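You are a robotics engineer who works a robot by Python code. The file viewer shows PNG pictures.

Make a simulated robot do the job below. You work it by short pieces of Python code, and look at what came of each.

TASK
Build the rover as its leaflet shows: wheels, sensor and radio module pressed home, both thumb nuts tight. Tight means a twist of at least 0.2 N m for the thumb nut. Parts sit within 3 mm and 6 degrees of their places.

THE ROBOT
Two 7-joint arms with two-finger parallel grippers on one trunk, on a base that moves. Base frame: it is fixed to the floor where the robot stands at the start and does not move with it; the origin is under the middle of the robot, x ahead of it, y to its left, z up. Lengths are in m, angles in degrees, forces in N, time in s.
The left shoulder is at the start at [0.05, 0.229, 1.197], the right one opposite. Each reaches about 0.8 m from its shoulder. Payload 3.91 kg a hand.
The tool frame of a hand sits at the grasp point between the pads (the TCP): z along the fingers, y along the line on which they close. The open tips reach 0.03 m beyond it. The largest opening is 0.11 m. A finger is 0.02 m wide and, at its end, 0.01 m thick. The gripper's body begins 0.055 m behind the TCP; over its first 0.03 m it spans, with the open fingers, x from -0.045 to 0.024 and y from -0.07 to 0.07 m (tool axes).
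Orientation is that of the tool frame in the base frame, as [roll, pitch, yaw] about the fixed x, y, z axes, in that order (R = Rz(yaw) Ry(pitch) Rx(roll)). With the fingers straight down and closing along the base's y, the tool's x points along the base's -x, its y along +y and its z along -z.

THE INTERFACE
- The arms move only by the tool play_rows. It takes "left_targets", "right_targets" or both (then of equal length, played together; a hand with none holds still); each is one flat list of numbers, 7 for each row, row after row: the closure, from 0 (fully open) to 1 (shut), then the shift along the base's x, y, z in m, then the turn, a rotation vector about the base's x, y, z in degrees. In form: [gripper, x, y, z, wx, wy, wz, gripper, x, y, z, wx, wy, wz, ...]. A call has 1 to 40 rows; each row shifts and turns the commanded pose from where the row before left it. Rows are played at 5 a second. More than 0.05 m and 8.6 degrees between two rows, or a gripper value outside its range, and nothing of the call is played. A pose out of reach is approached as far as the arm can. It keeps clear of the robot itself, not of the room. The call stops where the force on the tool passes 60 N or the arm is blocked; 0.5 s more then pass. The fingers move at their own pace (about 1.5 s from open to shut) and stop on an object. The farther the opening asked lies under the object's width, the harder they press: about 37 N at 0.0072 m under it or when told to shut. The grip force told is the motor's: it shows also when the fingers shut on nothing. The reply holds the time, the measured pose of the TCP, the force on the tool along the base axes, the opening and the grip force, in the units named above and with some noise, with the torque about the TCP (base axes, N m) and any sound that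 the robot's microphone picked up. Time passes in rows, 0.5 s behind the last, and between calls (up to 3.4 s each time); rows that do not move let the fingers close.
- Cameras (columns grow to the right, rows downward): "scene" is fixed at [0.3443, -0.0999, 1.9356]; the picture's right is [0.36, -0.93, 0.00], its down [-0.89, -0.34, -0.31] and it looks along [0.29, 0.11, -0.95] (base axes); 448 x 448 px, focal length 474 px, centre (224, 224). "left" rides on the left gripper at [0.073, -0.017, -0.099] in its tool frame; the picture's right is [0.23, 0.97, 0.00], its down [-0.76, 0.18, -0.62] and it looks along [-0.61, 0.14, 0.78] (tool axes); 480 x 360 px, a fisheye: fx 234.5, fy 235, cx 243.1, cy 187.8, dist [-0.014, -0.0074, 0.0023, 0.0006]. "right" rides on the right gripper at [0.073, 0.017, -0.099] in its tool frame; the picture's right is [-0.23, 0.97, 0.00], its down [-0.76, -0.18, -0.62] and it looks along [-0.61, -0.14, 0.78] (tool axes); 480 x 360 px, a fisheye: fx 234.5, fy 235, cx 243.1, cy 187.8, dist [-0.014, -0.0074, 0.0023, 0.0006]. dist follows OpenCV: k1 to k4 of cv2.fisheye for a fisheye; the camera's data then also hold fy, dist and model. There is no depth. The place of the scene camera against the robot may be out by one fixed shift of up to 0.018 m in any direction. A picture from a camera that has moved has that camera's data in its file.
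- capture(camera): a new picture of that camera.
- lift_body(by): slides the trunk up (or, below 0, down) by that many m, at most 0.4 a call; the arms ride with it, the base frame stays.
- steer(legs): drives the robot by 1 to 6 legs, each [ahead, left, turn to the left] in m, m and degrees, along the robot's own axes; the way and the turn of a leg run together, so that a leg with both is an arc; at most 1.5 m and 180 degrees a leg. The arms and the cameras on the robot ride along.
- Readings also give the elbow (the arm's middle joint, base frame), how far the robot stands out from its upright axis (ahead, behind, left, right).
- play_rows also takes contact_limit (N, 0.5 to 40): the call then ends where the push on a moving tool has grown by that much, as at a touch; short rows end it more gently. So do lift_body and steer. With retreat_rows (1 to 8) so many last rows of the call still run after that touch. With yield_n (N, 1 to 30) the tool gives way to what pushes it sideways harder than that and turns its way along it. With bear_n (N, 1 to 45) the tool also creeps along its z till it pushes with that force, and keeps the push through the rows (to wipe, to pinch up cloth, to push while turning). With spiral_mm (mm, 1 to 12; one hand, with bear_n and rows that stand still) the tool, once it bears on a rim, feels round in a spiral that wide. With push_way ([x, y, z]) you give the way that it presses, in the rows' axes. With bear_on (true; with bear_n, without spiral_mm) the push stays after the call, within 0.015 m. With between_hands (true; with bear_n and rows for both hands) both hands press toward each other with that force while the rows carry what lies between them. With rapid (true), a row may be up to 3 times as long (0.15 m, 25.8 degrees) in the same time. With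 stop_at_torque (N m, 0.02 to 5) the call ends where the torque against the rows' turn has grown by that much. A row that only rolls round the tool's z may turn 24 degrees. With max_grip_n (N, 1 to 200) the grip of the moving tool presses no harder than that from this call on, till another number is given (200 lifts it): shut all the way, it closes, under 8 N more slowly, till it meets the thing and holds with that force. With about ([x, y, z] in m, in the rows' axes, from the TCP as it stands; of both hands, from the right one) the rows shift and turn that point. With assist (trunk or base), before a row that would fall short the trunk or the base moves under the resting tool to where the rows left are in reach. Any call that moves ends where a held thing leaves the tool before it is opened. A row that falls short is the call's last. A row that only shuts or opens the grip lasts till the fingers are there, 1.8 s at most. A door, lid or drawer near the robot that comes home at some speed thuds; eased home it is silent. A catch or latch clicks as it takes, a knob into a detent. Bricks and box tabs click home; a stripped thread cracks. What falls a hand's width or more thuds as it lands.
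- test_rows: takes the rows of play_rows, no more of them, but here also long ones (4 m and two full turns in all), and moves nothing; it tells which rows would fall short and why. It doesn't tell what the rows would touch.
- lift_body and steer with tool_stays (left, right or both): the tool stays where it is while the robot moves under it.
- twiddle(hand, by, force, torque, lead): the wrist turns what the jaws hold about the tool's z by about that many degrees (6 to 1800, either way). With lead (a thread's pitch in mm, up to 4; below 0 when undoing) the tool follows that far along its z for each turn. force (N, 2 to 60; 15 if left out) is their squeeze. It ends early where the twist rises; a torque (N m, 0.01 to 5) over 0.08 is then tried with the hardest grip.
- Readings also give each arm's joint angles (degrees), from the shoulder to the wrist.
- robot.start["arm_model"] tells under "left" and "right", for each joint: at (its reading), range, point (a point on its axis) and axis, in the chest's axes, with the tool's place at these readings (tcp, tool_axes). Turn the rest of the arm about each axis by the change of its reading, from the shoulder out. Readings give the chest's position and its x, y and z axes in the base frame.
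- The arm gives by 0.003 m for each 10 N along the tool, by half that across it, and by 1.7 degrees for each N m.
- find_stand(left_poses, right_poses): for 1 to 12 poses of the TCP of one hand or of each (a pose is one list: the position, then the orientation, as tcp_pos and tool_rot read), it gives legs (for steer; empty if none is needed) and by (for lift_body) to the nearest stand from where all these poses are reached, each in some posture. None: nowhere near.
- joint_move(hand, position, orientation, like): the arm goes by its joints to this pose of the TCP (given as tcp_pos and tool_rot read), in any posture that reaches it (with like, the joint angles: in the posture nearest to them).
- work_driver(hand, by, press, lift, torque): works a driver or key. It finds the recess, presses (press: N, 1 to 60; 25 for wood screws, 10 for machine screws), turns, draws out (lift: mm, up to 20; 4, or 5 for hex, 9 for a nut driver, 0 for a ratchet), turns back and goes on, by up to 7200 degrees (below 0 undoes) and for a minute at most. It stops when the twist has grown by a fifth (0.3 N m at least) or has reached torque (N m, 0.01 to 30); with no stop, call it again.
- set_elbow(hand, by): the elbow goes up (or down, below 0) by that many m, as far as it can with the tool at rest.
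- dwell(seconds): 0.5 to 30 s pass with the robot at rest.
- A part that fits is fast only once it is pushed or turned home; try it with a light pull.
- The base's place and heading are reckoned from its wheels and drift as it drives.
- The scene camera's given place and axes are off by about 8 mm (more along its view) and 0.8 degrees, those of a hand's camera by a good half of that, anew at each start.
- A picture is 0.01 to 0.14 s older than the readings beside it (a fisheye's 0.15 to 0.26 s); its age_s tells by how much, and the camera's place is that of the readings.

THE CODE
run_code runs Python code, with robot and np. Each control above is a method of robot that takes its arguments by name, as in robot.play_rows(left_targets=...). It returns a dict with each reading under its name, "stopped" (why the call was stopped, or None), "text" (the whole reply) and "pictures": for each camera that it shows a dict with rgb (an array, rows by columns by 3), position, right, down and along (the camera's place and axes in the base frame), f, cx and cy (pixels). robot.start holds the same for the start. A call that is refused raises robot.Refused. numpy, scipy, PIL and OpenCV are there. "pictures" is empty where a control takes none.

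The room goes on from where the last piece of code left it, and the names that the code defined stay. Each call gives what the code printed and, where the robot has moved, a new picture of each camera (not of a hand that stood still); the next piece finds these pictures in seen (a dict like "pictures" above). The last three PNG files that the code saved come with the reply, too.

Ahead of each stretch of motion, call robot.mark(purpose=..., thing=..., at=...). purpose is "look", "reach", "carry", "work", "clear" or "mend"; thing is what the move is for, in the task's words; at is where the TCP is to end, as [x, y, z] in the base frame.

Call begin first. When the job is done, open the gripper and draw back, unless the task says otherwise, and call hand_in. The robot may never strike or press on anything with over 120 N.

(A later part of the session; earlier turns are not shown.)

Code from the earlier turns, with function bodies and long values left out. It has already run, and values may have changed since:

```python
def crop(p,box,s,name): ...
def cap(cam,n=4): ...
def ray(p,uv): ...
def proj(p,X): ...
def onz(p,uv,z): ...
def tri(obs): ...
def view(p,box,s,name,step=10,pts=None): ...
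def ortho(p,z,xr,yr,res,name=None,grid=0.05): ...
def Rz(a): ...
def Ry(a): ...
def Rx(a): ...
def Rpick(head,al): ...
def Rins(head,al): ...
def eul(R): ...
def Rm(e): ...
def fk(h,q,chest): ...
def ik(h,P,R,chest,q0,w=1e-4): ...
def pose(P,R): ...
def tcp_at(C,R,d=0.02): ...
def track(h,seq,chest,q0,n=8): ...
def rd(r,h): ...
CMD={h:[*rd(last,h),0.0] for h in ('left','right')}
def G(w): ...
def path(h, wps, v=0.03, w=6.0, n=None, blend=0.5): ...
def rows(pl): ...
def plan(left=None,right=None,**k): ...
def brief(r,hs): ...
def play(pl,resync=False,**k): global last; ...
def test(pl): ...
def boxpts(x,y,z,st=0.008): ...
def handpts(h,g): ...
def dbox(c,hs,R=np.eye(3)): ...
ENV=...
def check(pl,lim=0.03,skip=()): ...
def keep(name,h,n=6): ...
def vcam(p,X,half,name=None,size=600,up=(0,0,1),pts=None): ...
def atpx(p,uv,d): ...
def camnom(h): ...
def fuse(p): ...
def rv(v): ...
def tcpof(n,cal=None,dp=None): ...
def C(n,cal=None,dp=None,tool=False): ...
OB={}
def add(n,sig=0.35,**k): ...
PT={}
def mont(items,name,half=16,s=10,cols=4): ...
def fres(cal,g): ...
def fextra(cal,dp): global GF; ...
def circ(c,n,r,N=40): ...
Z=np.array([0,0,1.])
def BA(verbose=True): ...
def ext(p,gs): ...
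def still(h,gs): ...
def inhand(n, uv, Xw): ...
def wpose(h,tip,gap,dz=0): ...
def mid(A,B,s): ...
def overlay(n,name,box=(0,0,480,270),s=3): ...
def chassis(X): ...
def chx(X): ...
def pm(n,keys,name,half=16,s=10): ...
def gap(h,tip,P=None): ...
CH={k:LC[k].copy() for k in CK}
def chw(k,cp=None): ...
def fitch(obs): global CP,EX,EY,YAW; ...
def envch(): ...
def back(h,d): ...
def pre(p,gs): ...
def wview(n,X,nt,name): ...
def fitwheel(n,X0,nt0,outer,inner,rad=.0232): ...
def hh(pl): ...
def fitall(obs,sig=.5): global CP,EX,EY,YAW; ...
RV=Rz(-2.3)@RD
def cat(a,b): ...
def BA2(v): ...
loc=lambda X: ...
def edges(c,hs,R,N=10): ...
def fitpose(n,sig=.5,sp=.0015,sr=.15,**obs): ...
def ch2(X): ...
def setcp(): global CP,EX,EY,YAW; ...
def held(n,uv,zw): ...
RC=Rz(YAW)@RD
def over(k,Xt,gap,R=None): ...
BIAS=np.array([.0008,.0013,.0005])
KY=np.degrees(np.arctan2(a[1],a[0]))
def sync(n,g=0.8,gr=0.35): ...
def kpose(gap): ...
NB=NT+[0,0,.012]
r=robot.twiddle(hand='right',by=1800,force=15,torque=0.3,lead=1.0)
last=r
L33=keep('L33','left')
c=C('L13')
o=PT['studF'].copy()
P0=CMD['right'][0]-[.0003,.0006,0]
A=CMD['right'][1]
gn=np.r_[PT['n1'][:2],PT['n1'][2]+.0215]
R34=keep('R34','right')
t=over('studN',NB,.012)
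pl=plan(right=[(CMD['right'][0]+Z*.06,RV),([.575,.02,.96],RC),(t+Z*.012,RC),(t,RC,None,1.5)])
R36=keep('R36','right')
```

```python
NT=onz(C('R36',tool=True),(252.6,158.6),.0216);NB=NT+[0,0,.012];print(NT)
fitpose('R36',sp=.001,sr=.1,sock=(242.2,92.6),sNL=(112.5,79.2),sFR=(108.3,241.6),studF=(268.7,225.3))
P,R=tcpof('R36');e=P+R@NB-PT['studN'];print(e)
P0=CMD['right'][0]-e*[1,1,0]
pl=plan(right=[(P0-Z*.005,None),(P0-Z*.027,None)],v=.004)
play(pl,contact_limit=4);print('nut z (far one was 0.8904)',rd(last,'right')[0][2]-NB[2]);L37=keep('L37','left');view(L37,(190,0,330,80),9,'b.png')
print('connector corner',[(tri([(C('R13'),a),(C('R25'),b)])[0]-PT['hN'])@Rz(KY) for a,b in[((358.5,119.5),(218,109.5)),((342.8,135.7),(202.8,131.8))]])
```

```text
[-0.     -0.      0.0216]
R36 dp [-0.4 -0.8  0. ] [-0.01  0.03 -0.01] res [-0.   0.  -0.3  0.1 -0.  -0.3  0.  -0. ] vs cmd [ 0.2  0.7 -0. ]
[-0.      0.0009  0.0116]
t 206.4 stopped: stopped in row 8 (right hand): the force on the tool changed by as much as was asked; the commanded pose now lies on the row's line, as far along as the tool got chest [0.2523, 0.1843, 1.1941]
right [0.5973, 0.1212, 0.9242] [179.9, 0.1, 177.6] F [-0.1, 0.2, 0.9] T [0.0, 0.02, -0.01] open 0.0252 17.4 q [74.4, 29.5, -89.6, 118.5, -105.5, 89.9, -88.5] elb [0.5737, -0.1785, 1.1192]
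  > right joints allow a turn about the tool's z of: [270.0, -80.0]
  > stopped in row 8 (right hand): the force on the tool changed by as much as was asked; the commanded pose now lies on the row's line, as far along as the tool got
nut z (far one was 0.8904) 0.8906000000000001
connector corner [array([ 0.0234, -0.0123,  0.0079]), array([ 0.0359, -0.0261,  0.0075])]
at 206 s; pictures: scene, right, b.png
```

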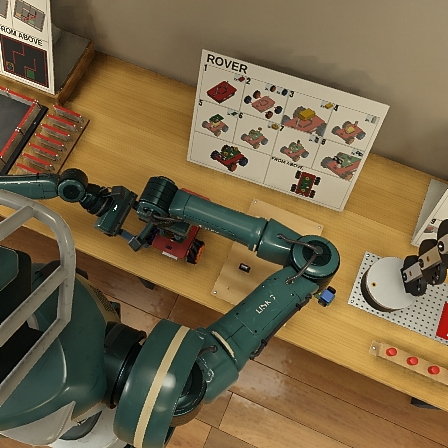

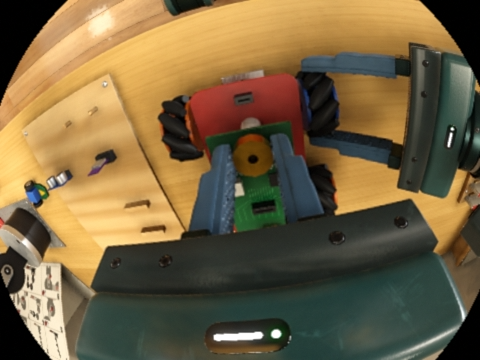

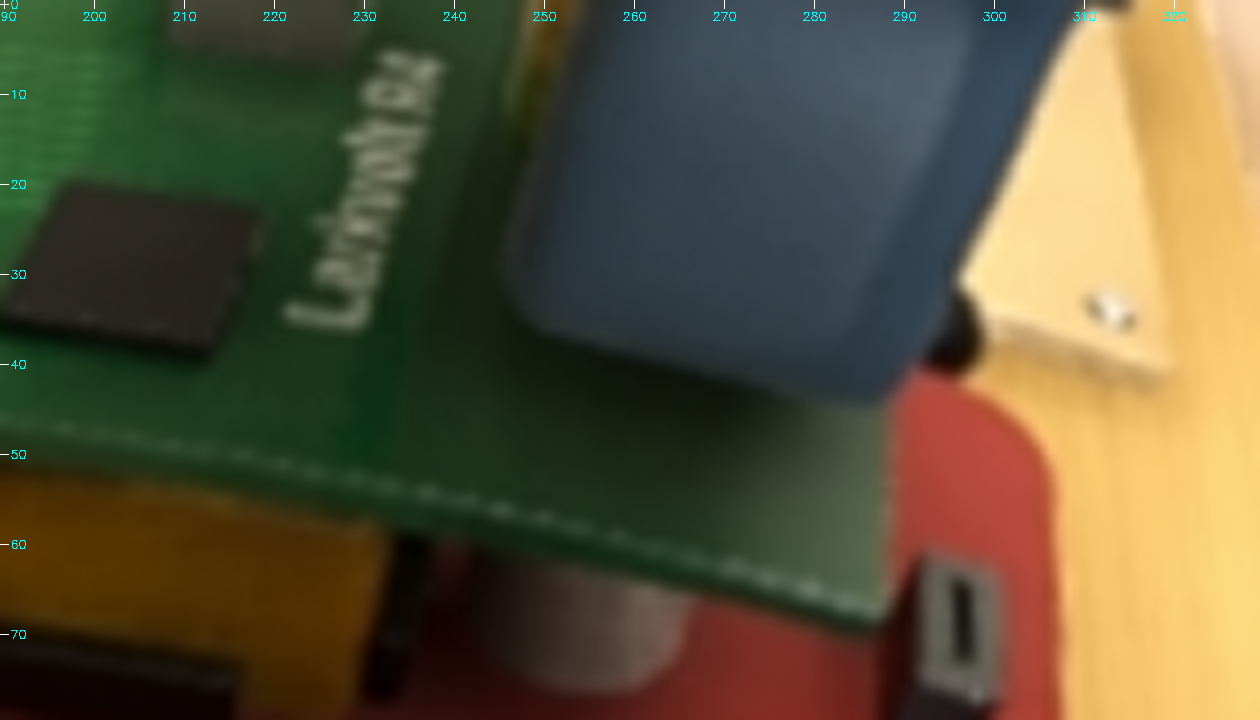

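```python
def stroke(fwd,backdeg,press,lift,close=True):
    global last
    z=np.array([0,0,-1.]);zt=ZT;o=[]
    def row(g,dz=0,a=0): o.extend([g,0.,0.,dz,*(zt*a)])
    if close: row(1)
    row(1,-press)
    n=int(np.ceil(fwd/23.6))
    for i in range(n): row(1,0,fwd/n)
    row(1);row(1)
    r=robot.play_rows(right_targets=[float(x) for x in o],stop_at_torque=0.15,max_grip_n=15);last=r;brief(r,['right'])
    if r['stopped']: return False
    o=[];g=G(.034);row(g);row(g,lift)
    n=int(np.ceil(backdeg/23.6))
    for i in range(n): row(g,0,-backdeg/n)
    r=robot.play_rows(right_targets=[float(x) for x in o]);last=r;brief(r,['right'])
    return not r['stopped']
ZT=np.array([0,0,-1.])
print(robot.test_rows(right_targets=[float(x) for i in range(11) for x in[1,0,0,0,0,0,-23.5]])['text'])
robot.mark(purpose='work',thing='thumb nut',at=CMD['right'][0].tolist())
ok=stroke(255,320,.0007,.002)
L38=keep('L38','left');view(L38,(190,0,330,80),9,'b.png')
```

```text
every row is in reach
t 209.4 stopped: None chest [0.2523, 0.1844, 1.1939]
right [0.5968, 0.1213, 0.9241] [180.0, 0.1, -77.6] F [0.3, 0.9, -0.2] T [0.02, 0.0, 0.04] open 0.0252 17.6 q [58.8, 27.3, -73.5, 118.3, -114.1, 103.4, 162.0] elb [0.5493, -0.1671, 1.0493]
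  > left_mean force: [-0.37, -0.29, 0.03]
  > right_mean force: [0.38, 0.76, -0.03]
  > right joints allow a turn about the tool's z of: [10.0, -340.0]
t 213.3 stopped: None chest [0.2523, 0.1843, 1.1943]
right [0.5976, 0.1213, 0.9259] [179.8, 0.2, -117.1] F [-0.2, -0.4, -0.6] T [-0.04, 0.0, -0.02] open 0.0337 0.0 q [83.5, 29.0, -98.9, 118.6, -100.7, 82.0, -151.9] elb [0.5818, -0.178, 1.1608]
  > right joints allow a turn about the tool's z of: [330.0, -20.0]
at 213 s; pictures: scene, right, b.png
```

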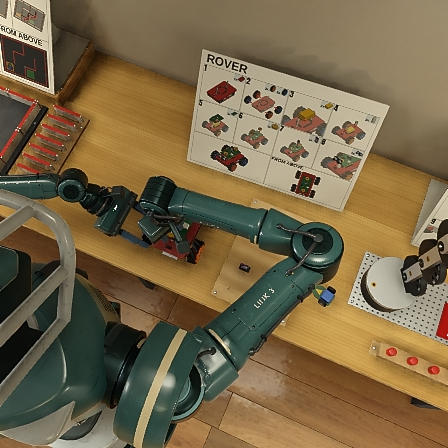

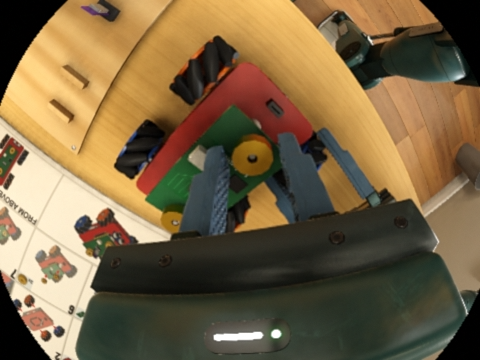

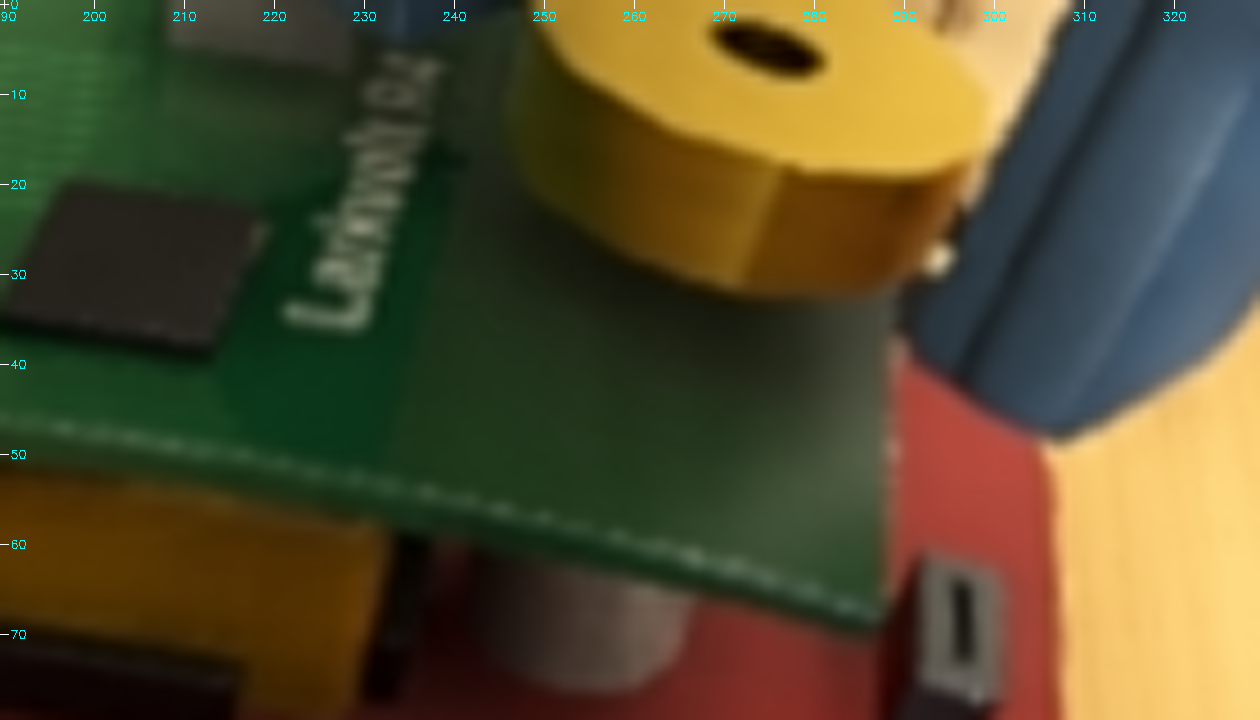

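```python
def nutz():
    p=cap('left',4);im=p['rgb'][0:20,260:290].mean(-1);w=np.clip(70-im,0,None);v,u=np.indices(w.shape);uv=np.array([(w*u).sum()/w.sum()+260,(w*v).sum()/w.sum()])
    zs=np.arange(.895,.91,.0001);q=proj(C('L13'),np.c_[np.tile(PT['studN'][:2],(len(zs),1)),zs]);z=zs[np.argmin(np.linalg.norm(q-uv,axis=1))];print('hole',uv,'top z',z);return z
z0=nutz()
for b in(320,320,290):
    if not stroke(320,b,.0006,.0005): break
    z=nutz()
    if z>z0-.0003: print('not descending');break
    z0=z
L39=keep('L39','left');view(L39,(190,0,330,80),9,'b.png')
```

```text
hole [271.4099   8.2803] top z 0.8997999999999995
t 217.7 stopped: None chest [0.2517, 0.1849, 1.1946]
right [0.5965, 0.1217, 0.9251] [180.0, -0.2, -77.7] F [-2.4, -0.7, -0.2] T [0.01, 0.03, 0.03] open 0.0249 13.7 q [59.2, 27.2, -73.6, 118.4, -113.9, 103.6, 162.3] elb [0.5476, -0.1679, 1.055]
  > left_mean force: [0.01, 0.01, -0.66]
  > right_mean force: [-2.1, -1.23, 0.18]
  > right joints allow a turn about the tool's z of: [10.0, -340.0]
t 221.6 stopped: None chest [0.2525, 0.1838, 1.1952]
right [0.5965, 0.1215, 0.9262] [-179.9, 0.1, -117.2] F [-0.2, -0.2, -1.0] T [0.02, -0.03, -0.01] open 0.0343 0.0 q [84.0, 28.7, -99.3, 118.6, -100.6, 81.8, -151.4] elb [0.5826, -0.1747, 1.1601]
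  > right joints allow a turn about the tool's z of: [330.0, -20.0]
hole [270.5326  10.0194] top z 0.8984999999999996
t 225.9 stopped: None chest [0.2525, 0.1838, 1.1954]
right [0.5965, 0.1222, 0.9252] [179.8, 0.0, -77.5] F [0.0, 0.2, -0.6] T [0.03, 0.02, 0.03] open 0.0248 13.4 q [58.5, 27.0, -72.9, 118.3, -114.1, 104.1, 161.8] elb [0.5506, -0.1659, 1.0483]
  > left_mean force: [-0.71, 0.19, -0.09]
  > right_mean force: [0.23, 0.07, -0.36]
  > right joints allow a turn about the tool's z of: [10.0, -340.0]
t 229.8 stopped: None chest [0.2525, 0.1838, 1.195]
right [0.5961, 0.1219, 0.9257] [-180.0, 0.1, -117.1] F [-0.3, -0.7, 0.2] T [-0.02, -0.04, -0.02] open 0.0335 0.0 q [84.2, 28.7, -99.5, 118.6, -100.5, 81.7, -151.6] elb [0.5842, -0.1763, 1.1647]
  > right joints allow a turn about the tool's z of: [330.0, -20.0]
hole [270.7063  10.3645] top z 0.8983999999999996
not descending
at 230 s; pictures: scene, b.png
```

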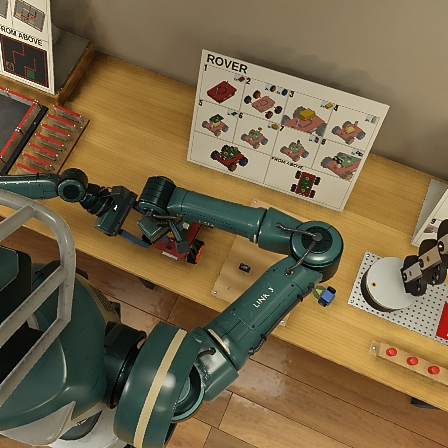

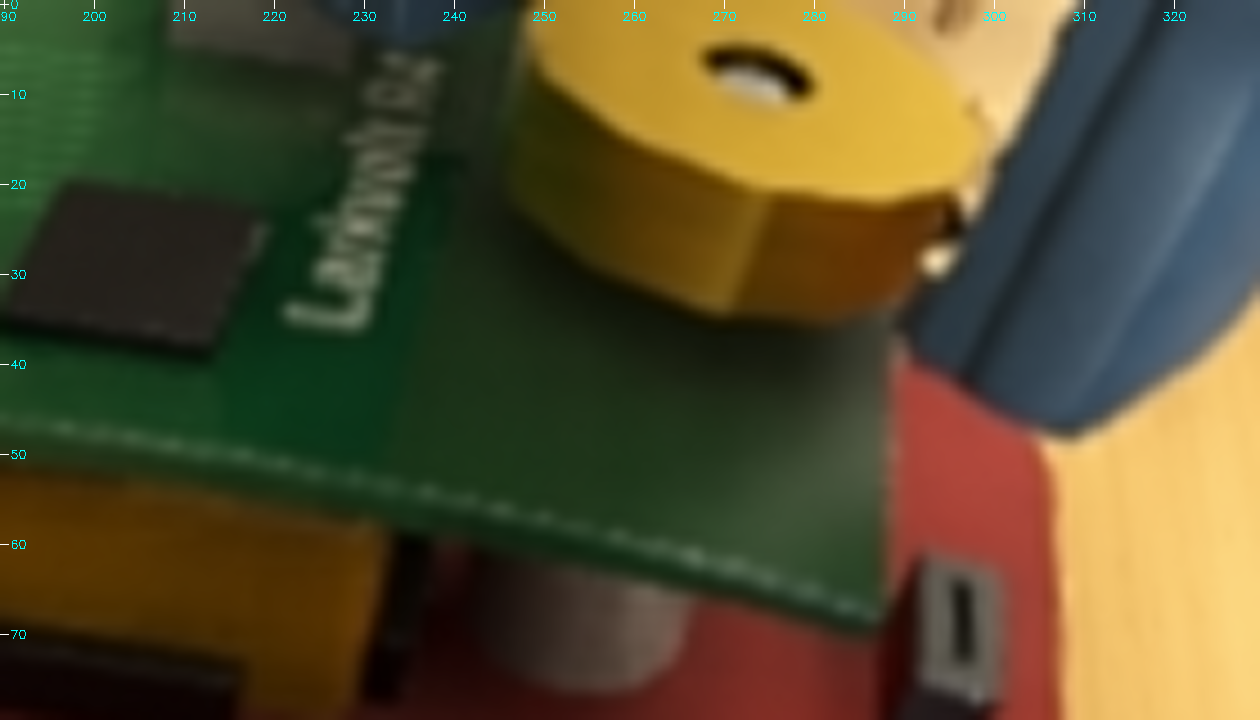

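```python
r=robot.twiddle(hand='right',by=900,force=15,torque=0.3,lead=0.3);last=r;brief(r,['right','left'])
CMD['right']=[*rd(r,'right'),G(r['right_opening'])]
L40=keep('L40','left');view(L40,(190,0,330,80),9,'b.png');R40=keep('R40','right');view(R40,(170,90,330,210),7,'a.png')
```

```text
t 258.8 stopped: the twist at the wrist rose to the torque asked for chest [0.2525, 0.1838, 1.195]
right [0.5963, 0.1207, 0.9241] [-179.8, 0.1, 31.4] F [-0.5, 0.0, 0.2] T [-0.01, -0.01, -0.01] open 0.039 0.0 q [66.0, 29.0, -80.9, 118.6, -109.6, 97.1, 55.4] elb [0.5608, -0.174, 1.0843]
left [0.5945, 0.2, 0.8513] [-179.9, -54.5, -92.9] F [-0.7, 0.0, -0.2] T [-0.02, -0.02, -0.01] open 0.0574 36.8 q [38.9, 43.2, -73.6, 109.5, 88.7, -39.2, 129.2] elb [0.4538, 0.6103, 1.0145]
  > left_mean force: [-0.49, 0.12, -0.18]
  > right_mean force: [-0.1, -0.29, -0.16]
  > fingers rolled: 558.0
  > strokes: 6
  > stopped: the twist at the wrist rose to the torque asked for
at 259 s; pictures: scene, right, b.png, a.png
```

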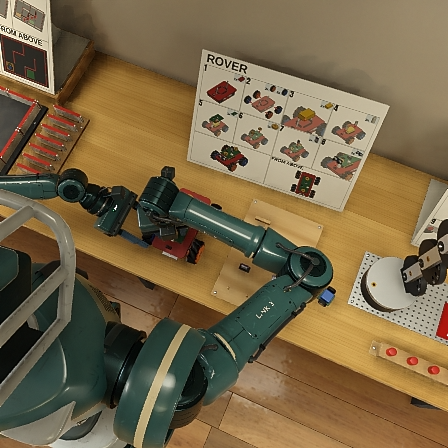

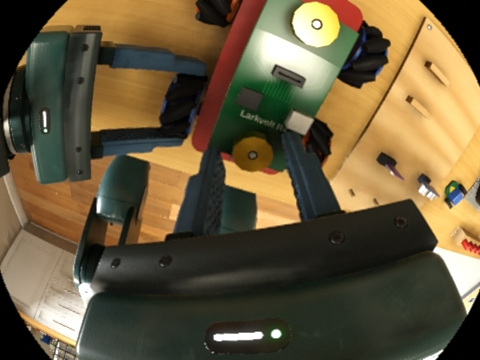

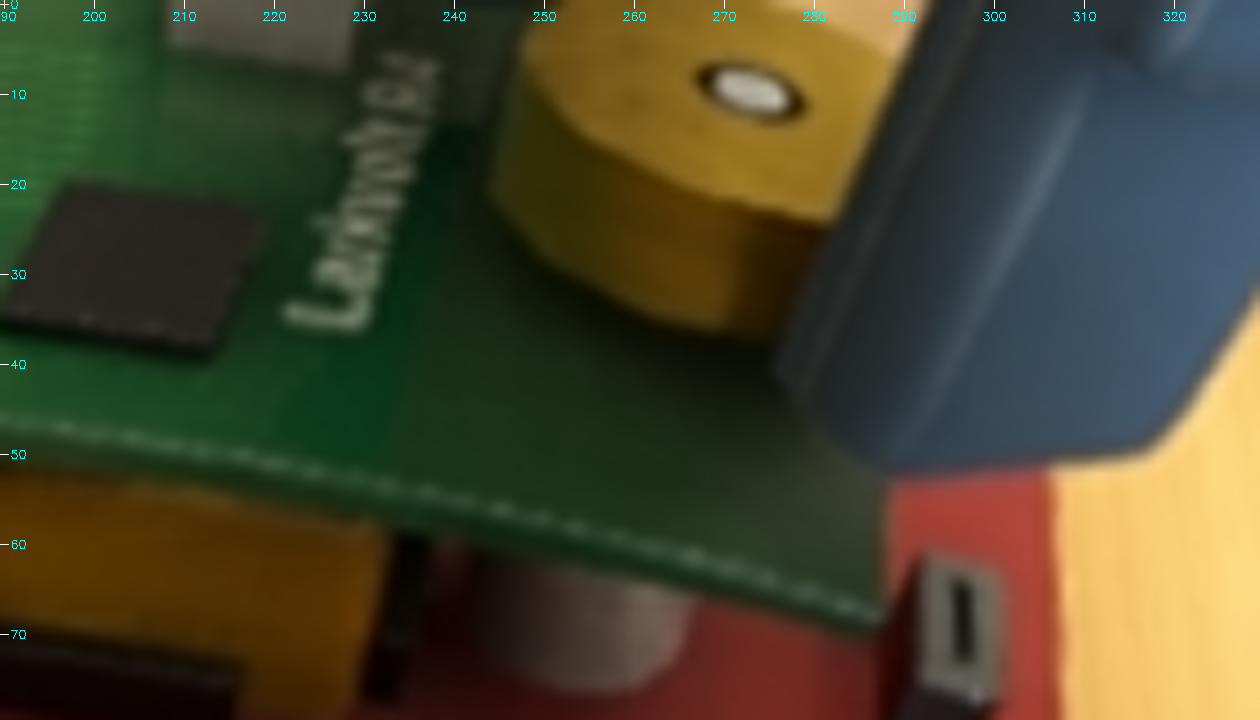

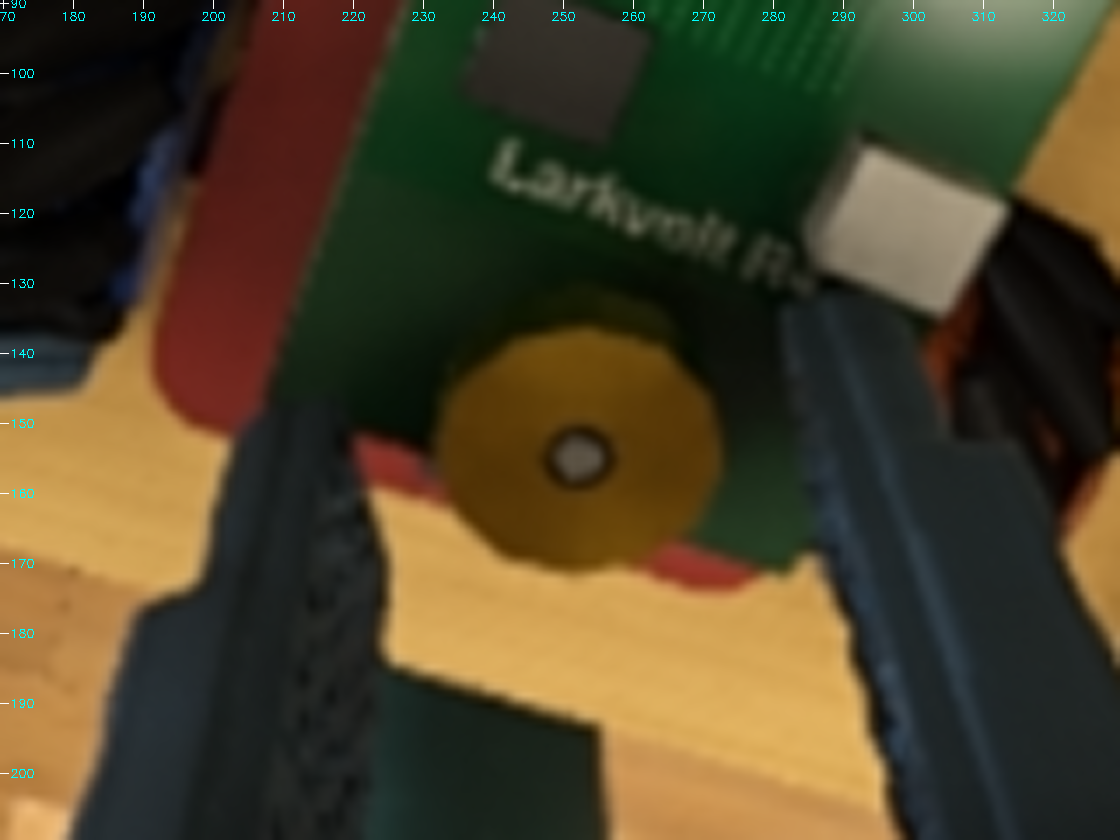

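```python
view(R40,(255,0,355,100),11,'b.png');pm('R40',['studF','studN','sFL','raL'],'c.png',20,8)
add('R34',sig=.45,n1=(253,145.4),sNR=(150,112.2),sNL=(385.2,69.7),raL=(365,198.7,.6),raR=(343,203.2,.6),seL=(261,215.5,.7))
for k in('raL','raR','seL','seR'): PT[k],e=tri([(C(n),uv) for n,(uv,s) in OB[k].items() if n not in('L1',)]);print(k,PT[k],e)
RA=(PT['raL']+PT['raR'])/2;SE=(PT['seL']+PT['seR'])/2
P0=CMD['right'][0].copy();A=CMD['right'][1];ga=RA+Z*.016
pl=plan(right=[(P0+Z*.03,A),([.60,-.01,.945],mid(A,RV,.75),G(.036)),(ga+Z*.045,RV),(ga+Z*.022,RV,None,1.5)],w=7.8)
pl['right']=ext(pl['right'],[G(.036)]*2);test(pl);pl2=dict(pl,left=still('left',[.48]*(len(pl['right'][0])-1)));hh(pl2)
robot.mark(purpose='reach',thing='radio module',at=ga.tolist())
play(pl);R41=keep('R41','right');overlay('R41','a.png',(190,90,320,190),10)
```

```text
R40 {'studF': [316.2, 25.7], 'studN': [252.7, 155.8], 'sFL': [429.1, 28.2], 'raL': [394.3, 175.8]} pose err [0.8 0.5 0.1]
raL [ 0.5995 -0.0502  0.8443] [array([-0.1, -0.1]), array([0.4, 0.1]), array([-0.9, -0.1])]
raR [ 0.5989 -0.0677  0.844 ] [array([-0. , -0.4]), array([0.5, 0.4]), array([-0.2, -0.3]), array([-1.1, -0.4])]
seL [ 0.6008 -0.127   0.8377] [array([ 0.1, -0.2]), array([0.1, 0.2]), array([-0.4, -0.3])]
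seR [ 0.5996 -0.1714  0.8362] [array([-0.4,  0.5]), array([ 0.5, -0.1]), array([-0.1, -0.3]), array([-1.1,  0.6])]
every row is in reach
hand-hand [0.034 0.034 0.041 0.053 0.064 0.076 0.076 0.076 0.078 0.081 0.086 0.09  0.094 0.1   0.107 0.116 0.128 0.142 0.157 0.171 0.179 0.186 0.194 0.201 0.2   0.195
 0.193 0.193 0.193]
t 264.5 stopped: None chest [0.2525, 0.1838, 1.195]
right [0.5972, -0.0577, 0.8819] [-179.9, -0.1, 177.5] F [0.4, -0.5, 0.2] T [0.04, 0.01, 0.01] open 0.0362 0.0 q [67.7, 63.3, -90.2, 124.4, -109.8, 79.4, -114.2] elb [0.4504, -0.3134, 1.1347]
  > left_mean force: [-0.21, -0.44, 0.25]
  > right_mean force: [-0.72, 0.13, -0.1]
  > right joints allow a turn about the tool's z of: [290.0, -60.0]
  err mm [-2.   1.3 -0.2] deg [-0.1  0.1 -0.2]
R41 {'hN': (255.6, 181.4), 'kNR': (219.5, 176.5), 'kNL': (286.1, 164.1), 'raR': (238.9, 150.5), 'raL': (263.9, 145.8)}
at 265 s; pictures: scene, right, b.png, c.png, a.png
```

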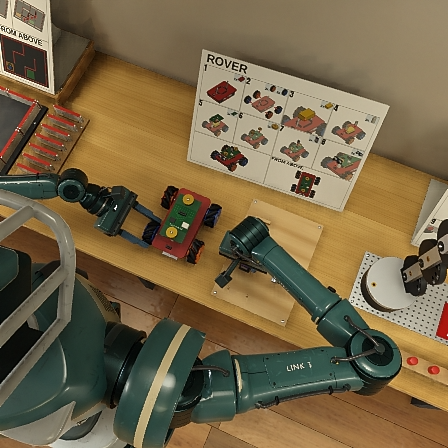

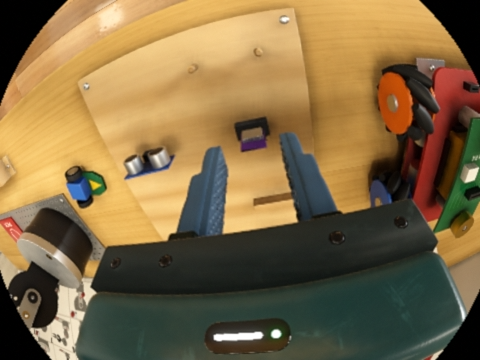

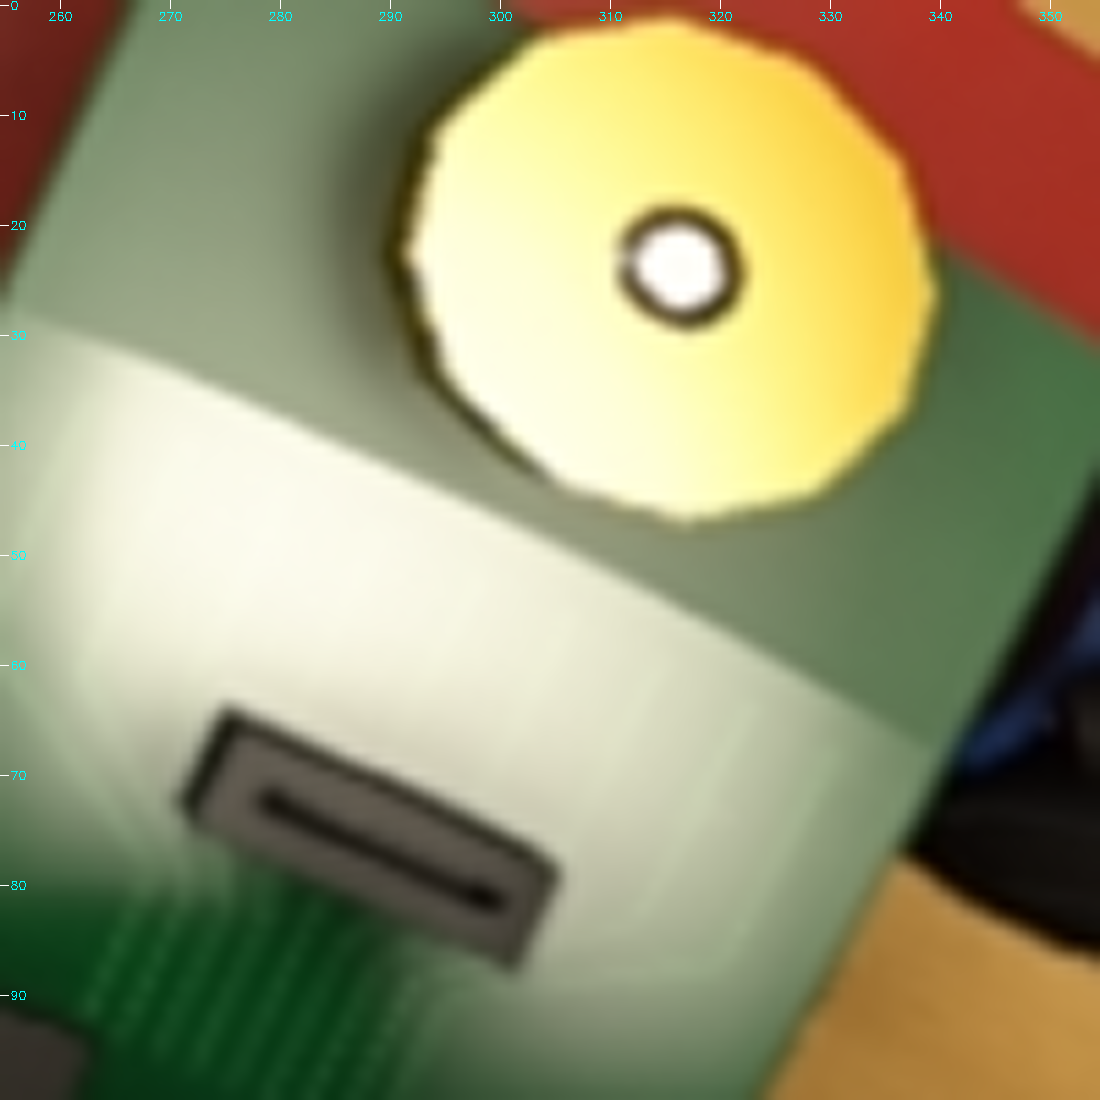

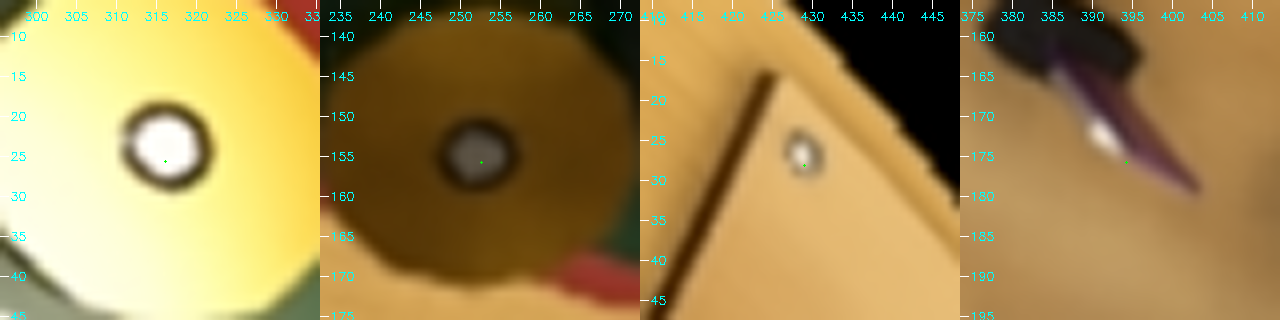

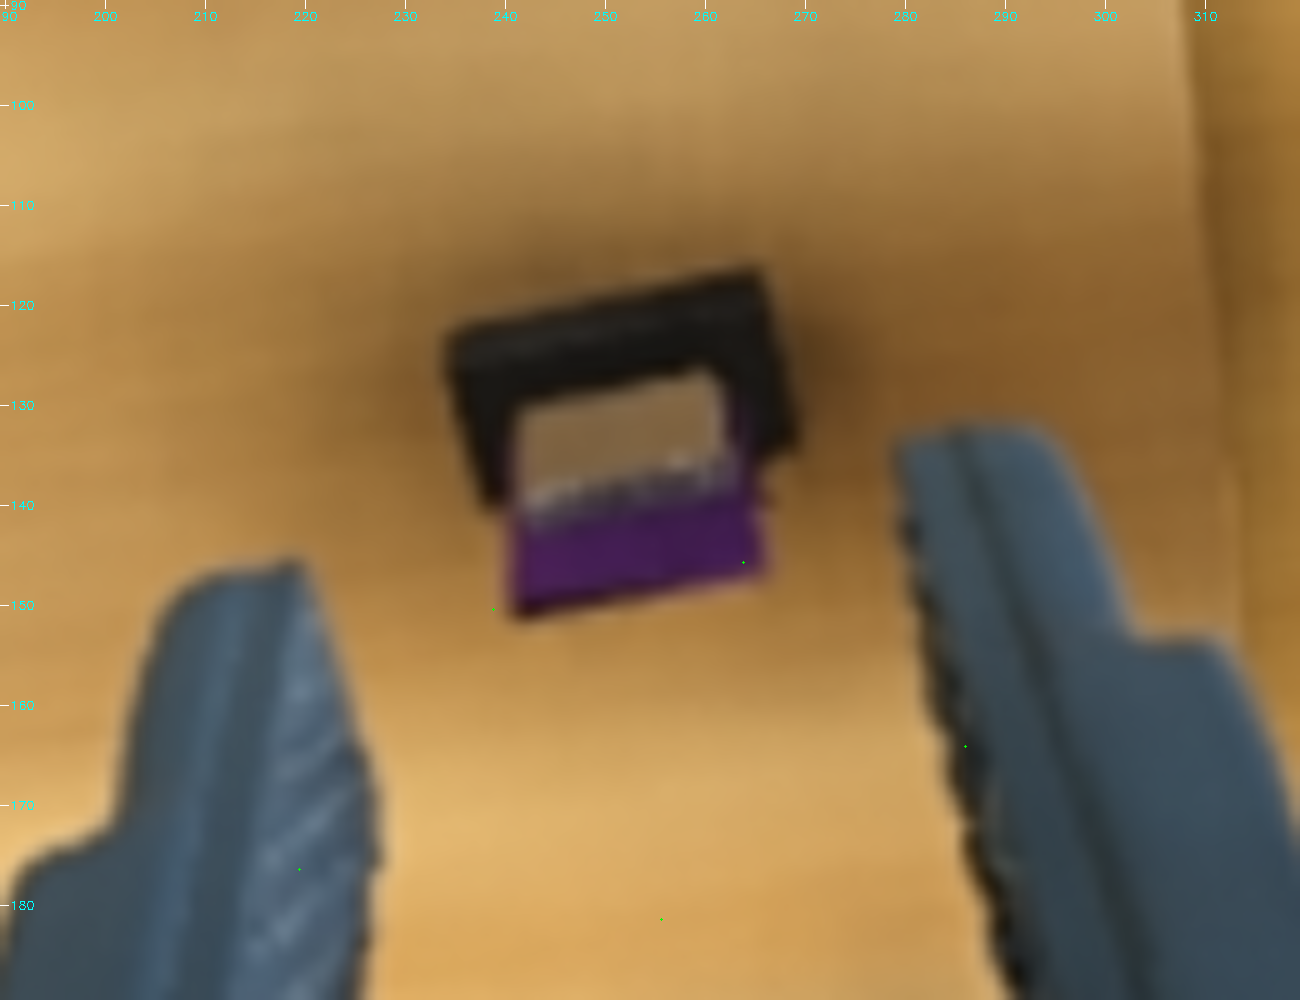

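```python
fitpose('R40',sp=.001,sr=.15,studF=(316.4,23.8),studN=(252.2,155),sFL=(428.9,26.7))
c=C('R40');zb=.8857+.0078
BSW=onz(c,(289.1,76.9),zb);e1,e2=onz(c,(277.8,71.9),zb),onz(c,(300.5,82),zb);print('slot',loc(BSW),np.linalg.norm(e1-e2),np.degrees(np.arctan2(-(e1-e2)[0],(e1-e2)[1])))
CH['bsock']=loc(BSW);PT['bsock']=chw('bsock')
fitpose('R41',sp=.001,sr=.1,raR=(240.4,150.9),raL=(266.5,146.4));sync('R41')
c=C('R41');e1,e2=onz(c,(265.6,115.6),.805),onz(c,(233.8,122.4),.805);print('holder yaw',np.degrees(np.arctan2(-(e1-e2)[0],(e1-e2)[1])))
e1,e2=onz(c,(266.5,147.3),.844),onz(c,(240.6,151.8),.844);print('radio yaw',np.degrees(np.arctan2(-(e1-e2)[0],(e1-e2)[1])))
ga=RA+Z*.012
pl=plan(right=[(ga+Z*.012,RV),(ga,RV)],v=.01);pl['right']=ext(pl['right'],[G(.036),1,1,1])
play(pl,max_grip_n=25);R42=keep('R42','right');overlay('R42','a.png',(200,110,310,190),12)
```

```text
R40 dp [-0.8 -0.5 -0.5] [-0.08  0.02 -0.06] res [-0.3  0.1  0.3 -0.1  0.2  0.4] vs cmd [-0.1  0.  -0.4]
slot [ 0.0092 -0.0008  0.8935] 0.014410754609474823 -2.3561601451000853
R41 dp [-0.5 -1.2 -0.5] [-0.01  0.    0.  ] res [ 0.4  0.1 -0.6 -0.1] vs cmd [-1.9 -0.4 -0.3]
sync R41 [-1.9 -0.4 -0.3] [-0.13  0.15 -0.18]
holder yaw -1.5838258321214094
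radio yaw -3.4251689819574733
t 267.2 stopped: None chest [0.2525, 0.1838, 1.195]
right [0.5993, -0.0573, 0.8562] [-179.9, -0.1, 177.5] F [-0.5, -0.1, 0.7] T [0.01, -0.01, -0.01] open 0.0167 21.2 q [64.8, 61.9, -91.7, 121.9, -113.1, 76.5, -114.4] elb [0.4511, -0.3081, 1.1234]
  > left_mean force: [-0.33, -0.06, -0.12]
  > right_mean force: [0.1, 0.03, -0.1]
  > right joints allow a turn about the tool's z of: [290.0, -60.0]
  err mm [0.1 1.7 0.1] deg [-0.1  0.1 -0.2]
R42 {'kNL': (289.6, 181.2), 'raR': (235.8, 169.8), 'raL': (265.0, 164.6)}
at 267 s; pictures: scene, right, a.png
```

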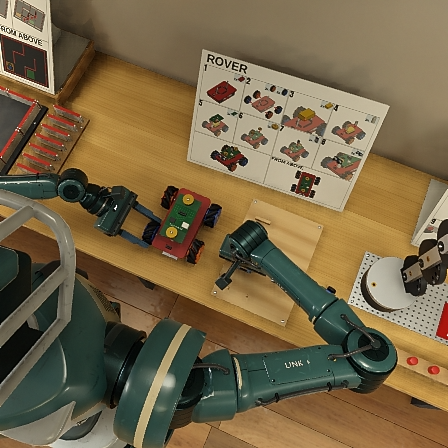

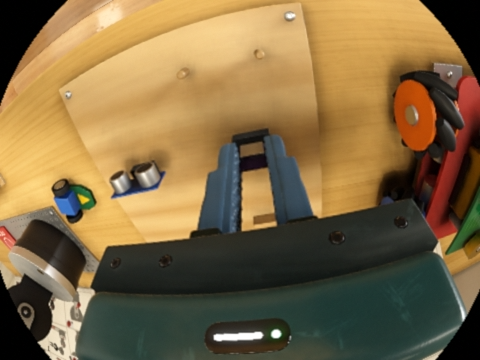

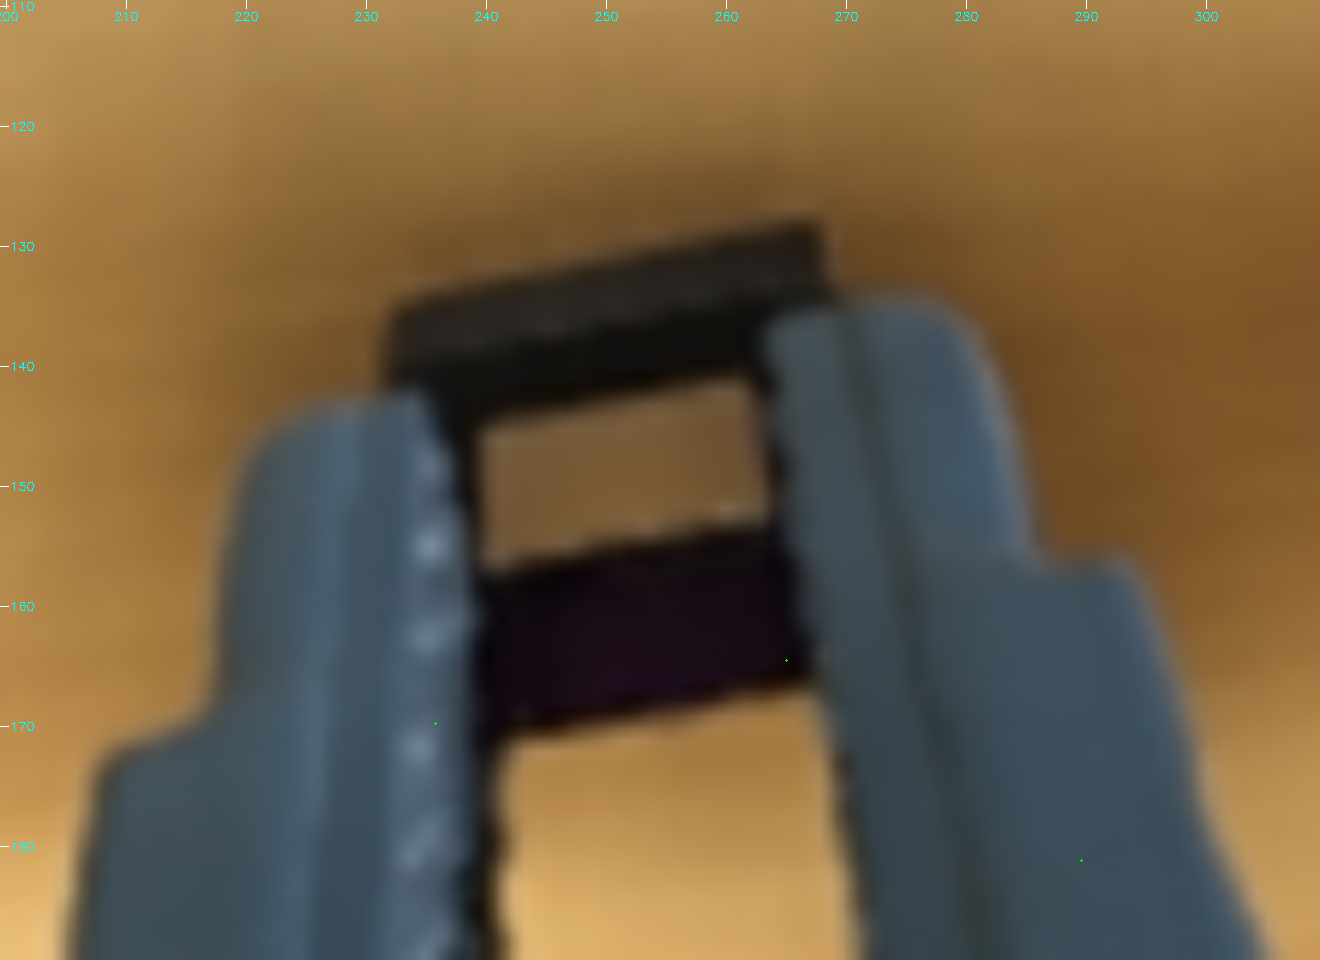

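```python
ct=C('R42',tool=True);e1,e2=onz(ct,(266,166.6),.012),onz(ct,(242,171.3),.012);print(e1,e2,'yaw in hand',np.degrees(np.arctan2((e1-e2)[0],(e1-e2)[1])))
AT=np.array([(e1[0]+e2[0])/2+.0008,0,.012]);AB=AT+[0,0,.039];print(AT)
t=over('bsock',AB,.010)-BIAS*.5
pl=plan(right=[(CMD['right'][0]+Z*.03,RV,None,2),(CMD['right'][0]+Z*.07,RV),([.635,.05,.975],RC),(t+Z*.012,RC),(t,RC,None,1.5)]);pl['right']=ext(pl['right'],[1,1])
robot.mark(purpose='carry',thing='radio module',at=over('bsock',AB,0).tolist())
play(pl);R43=keep('R43','right');overlay('R43','a.png',(200,105,310,185),12);pm('R43',['studN','studF','sock','sNL'],'c.png',20,8);L43=keep('L43','left');view(L43,(130,0,230,50),12,'b.png')
```

```text
[-0.0012  0.0074  0.012 ] [-0.0014 -0.007   0.012 ] yaw in hand 0.8355909022654728
[-0.0005  0.      0.012 ]
t 270.5 stopped: None chest [0.2525, 0.1838, 1.195]
right [0.6499, 0.1176, 0.9553] [-179.8, -0.1, 177.5] F [-0.1, 0.0, 0.3] T [-0.01, 0.01, -0.01] open 0.0167 21.1 q [77.7, 28.5, -85.5, 109.1, -100.6, 92.3, -97.3] elb [0.5804, -0.1741, 1.1344]
  > left_mean force: [-0.38, -0.39, 0.28]
  > right_mean force: [-0.3, -0.34, 0.15]
  > right joints allow a turn about the tool's z of: [270.0, -70.0]
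  err mm [1.1 0.4 1.1] deg [-0.2   0.11  0.01]
R43 {'aFR': (204.1, 155.6), 'studF': (260.5, 172.0), 'cFL': (301.4, 137.2), 'baseF': (257.8, 145.9), 'cFR': (215.8, 153.1), 'studF2': (260.5, 172.0), 'baseF2': (257.8, 145.9), 'bsock': (250.9, 131.8)}
R43 {'studN': [235.6, 65.1], 'studF': [260.5, 172.0], 'sock': [229.5, 28.8], 'sNL': [104.6, 37.1]} pose err [1.  0.8 0.3]
at 271 s; pictures: scene, right, a.png, c.png, b.png
```

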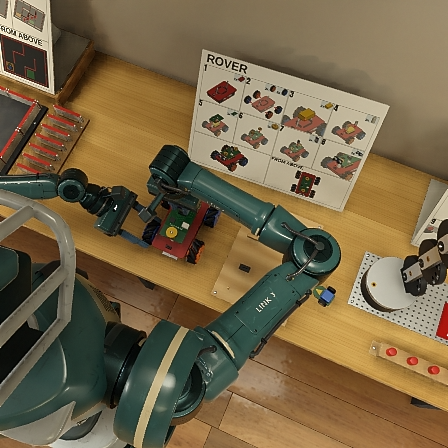

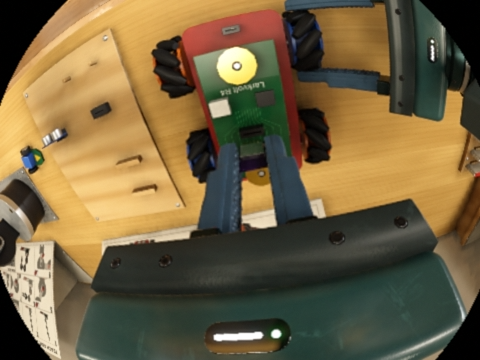

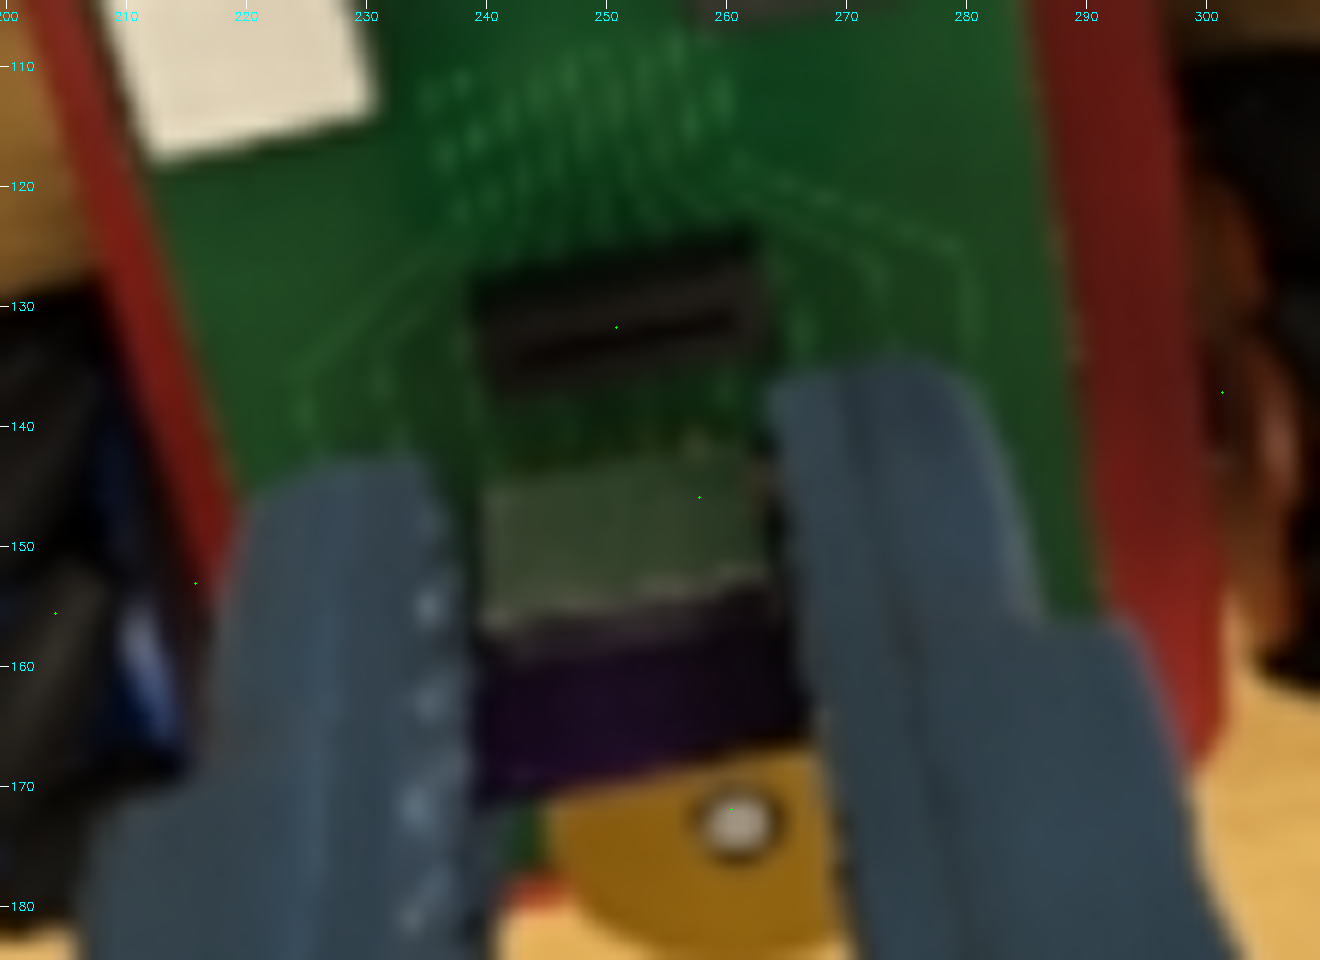

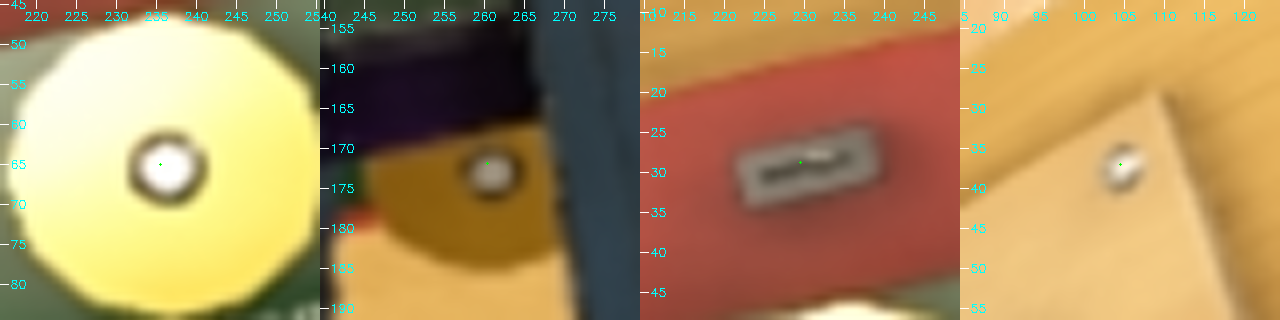

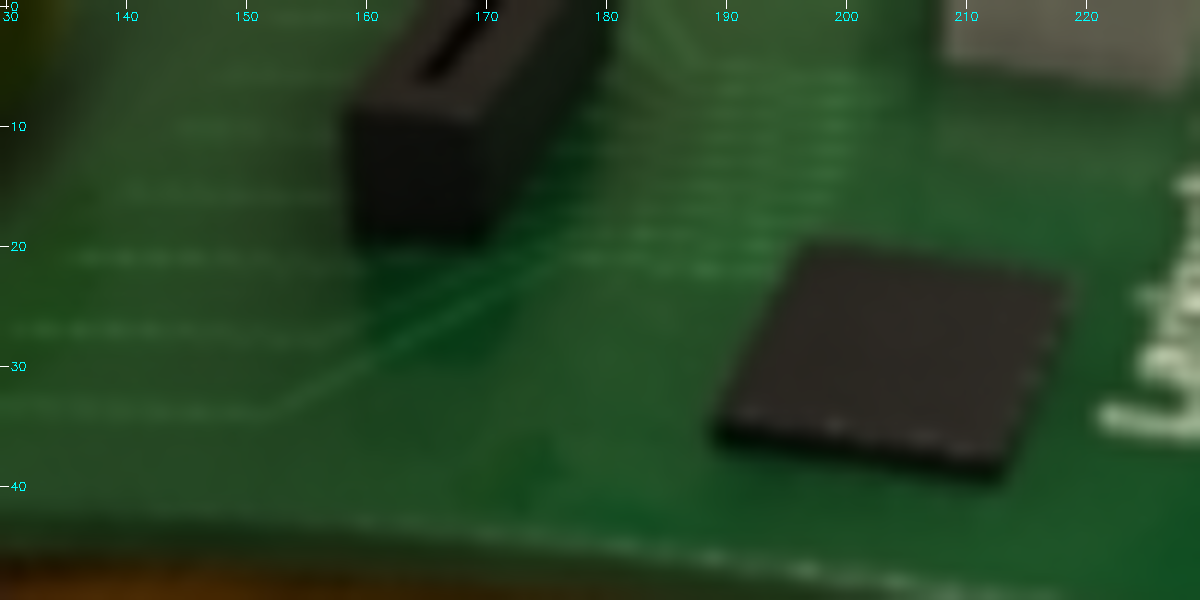

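```python
fitpose('R43',sp=.001,sr=.1,studN=(236.5,65.5),studF=(261,173.1),sock=(230.5,29.3),sNL=(105,37.4),bsock=(251.7,132.7))
P,R=tcpof('R43');e=P+R@AB-PT['bsock'];print(e,proj(ct,AB))
view(np.clip(R43['rgb']/90,0,1)**.7*255,(230,120,275,160),24,'c.png',5)
P0=CMD['right'][0]-e*[1,1,0]
pl=plan(right=[(P0-Z*.006,None),(P0-Z*.026,None)],v=.003)
play(pl,contact_limit=3,max_grip_n=35);print('tip rel slot top',rd(last,'right')[0][2]-AB[2]-PT['bsock'][2])
R44=keep('R44','right');view(np.clip(R44['rgb']/120,0,1)**.7*255,(220,120,285,180),16,'a.png',5);L44=keep('L44','left');view(np.clip(L44['rgb']/150,0,1)**.7*255,(120,0,220,50),12,'b.png')
```

```text
R43 dp [-0.6 -0.4 -0.5] [-0.02  0.03  0.02] res [-0.   0.3  0.2 -0.3 -0.2 -0.  -0.1 -0.1 -0.  -0.1] vs cmd [ 0.5  0.3 -0.2]
[-0.     -0.0005  0.0095] [251.4299 138.1709]
t 272.6 stopped: stopped in row 8 (right hand): the force on the tool changed by as much as was asked; the commanded pose now lies on the row's line, as far along as the tool got chest [0.2526, 0.1838, 1.1949]
right [0.6498, 0.1179, 0.9406] [-179.8, -0.1, 177.5] F [-0.4, -0.1, -1.4] T [-0.03, 0.0, 0.0] open 0.017 37.1 q [76.5, 28.3, -86.5, 108.7, -102.1, 91.0, -97.5] elb [0.5747, -0.1755, 1.1298]
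  > right joints allow a turn about the tool's z of: [280.0, -70.0]
  > stopped in row 8 (right hand): the force on the tool changed by as much as was asked; the commanded pose now lies on the row's line, as far along as the tool got
tip rel slot top -0.0038999999999999035
at 273 s; pictures: scene, right, c.png, a.png, b.png
```

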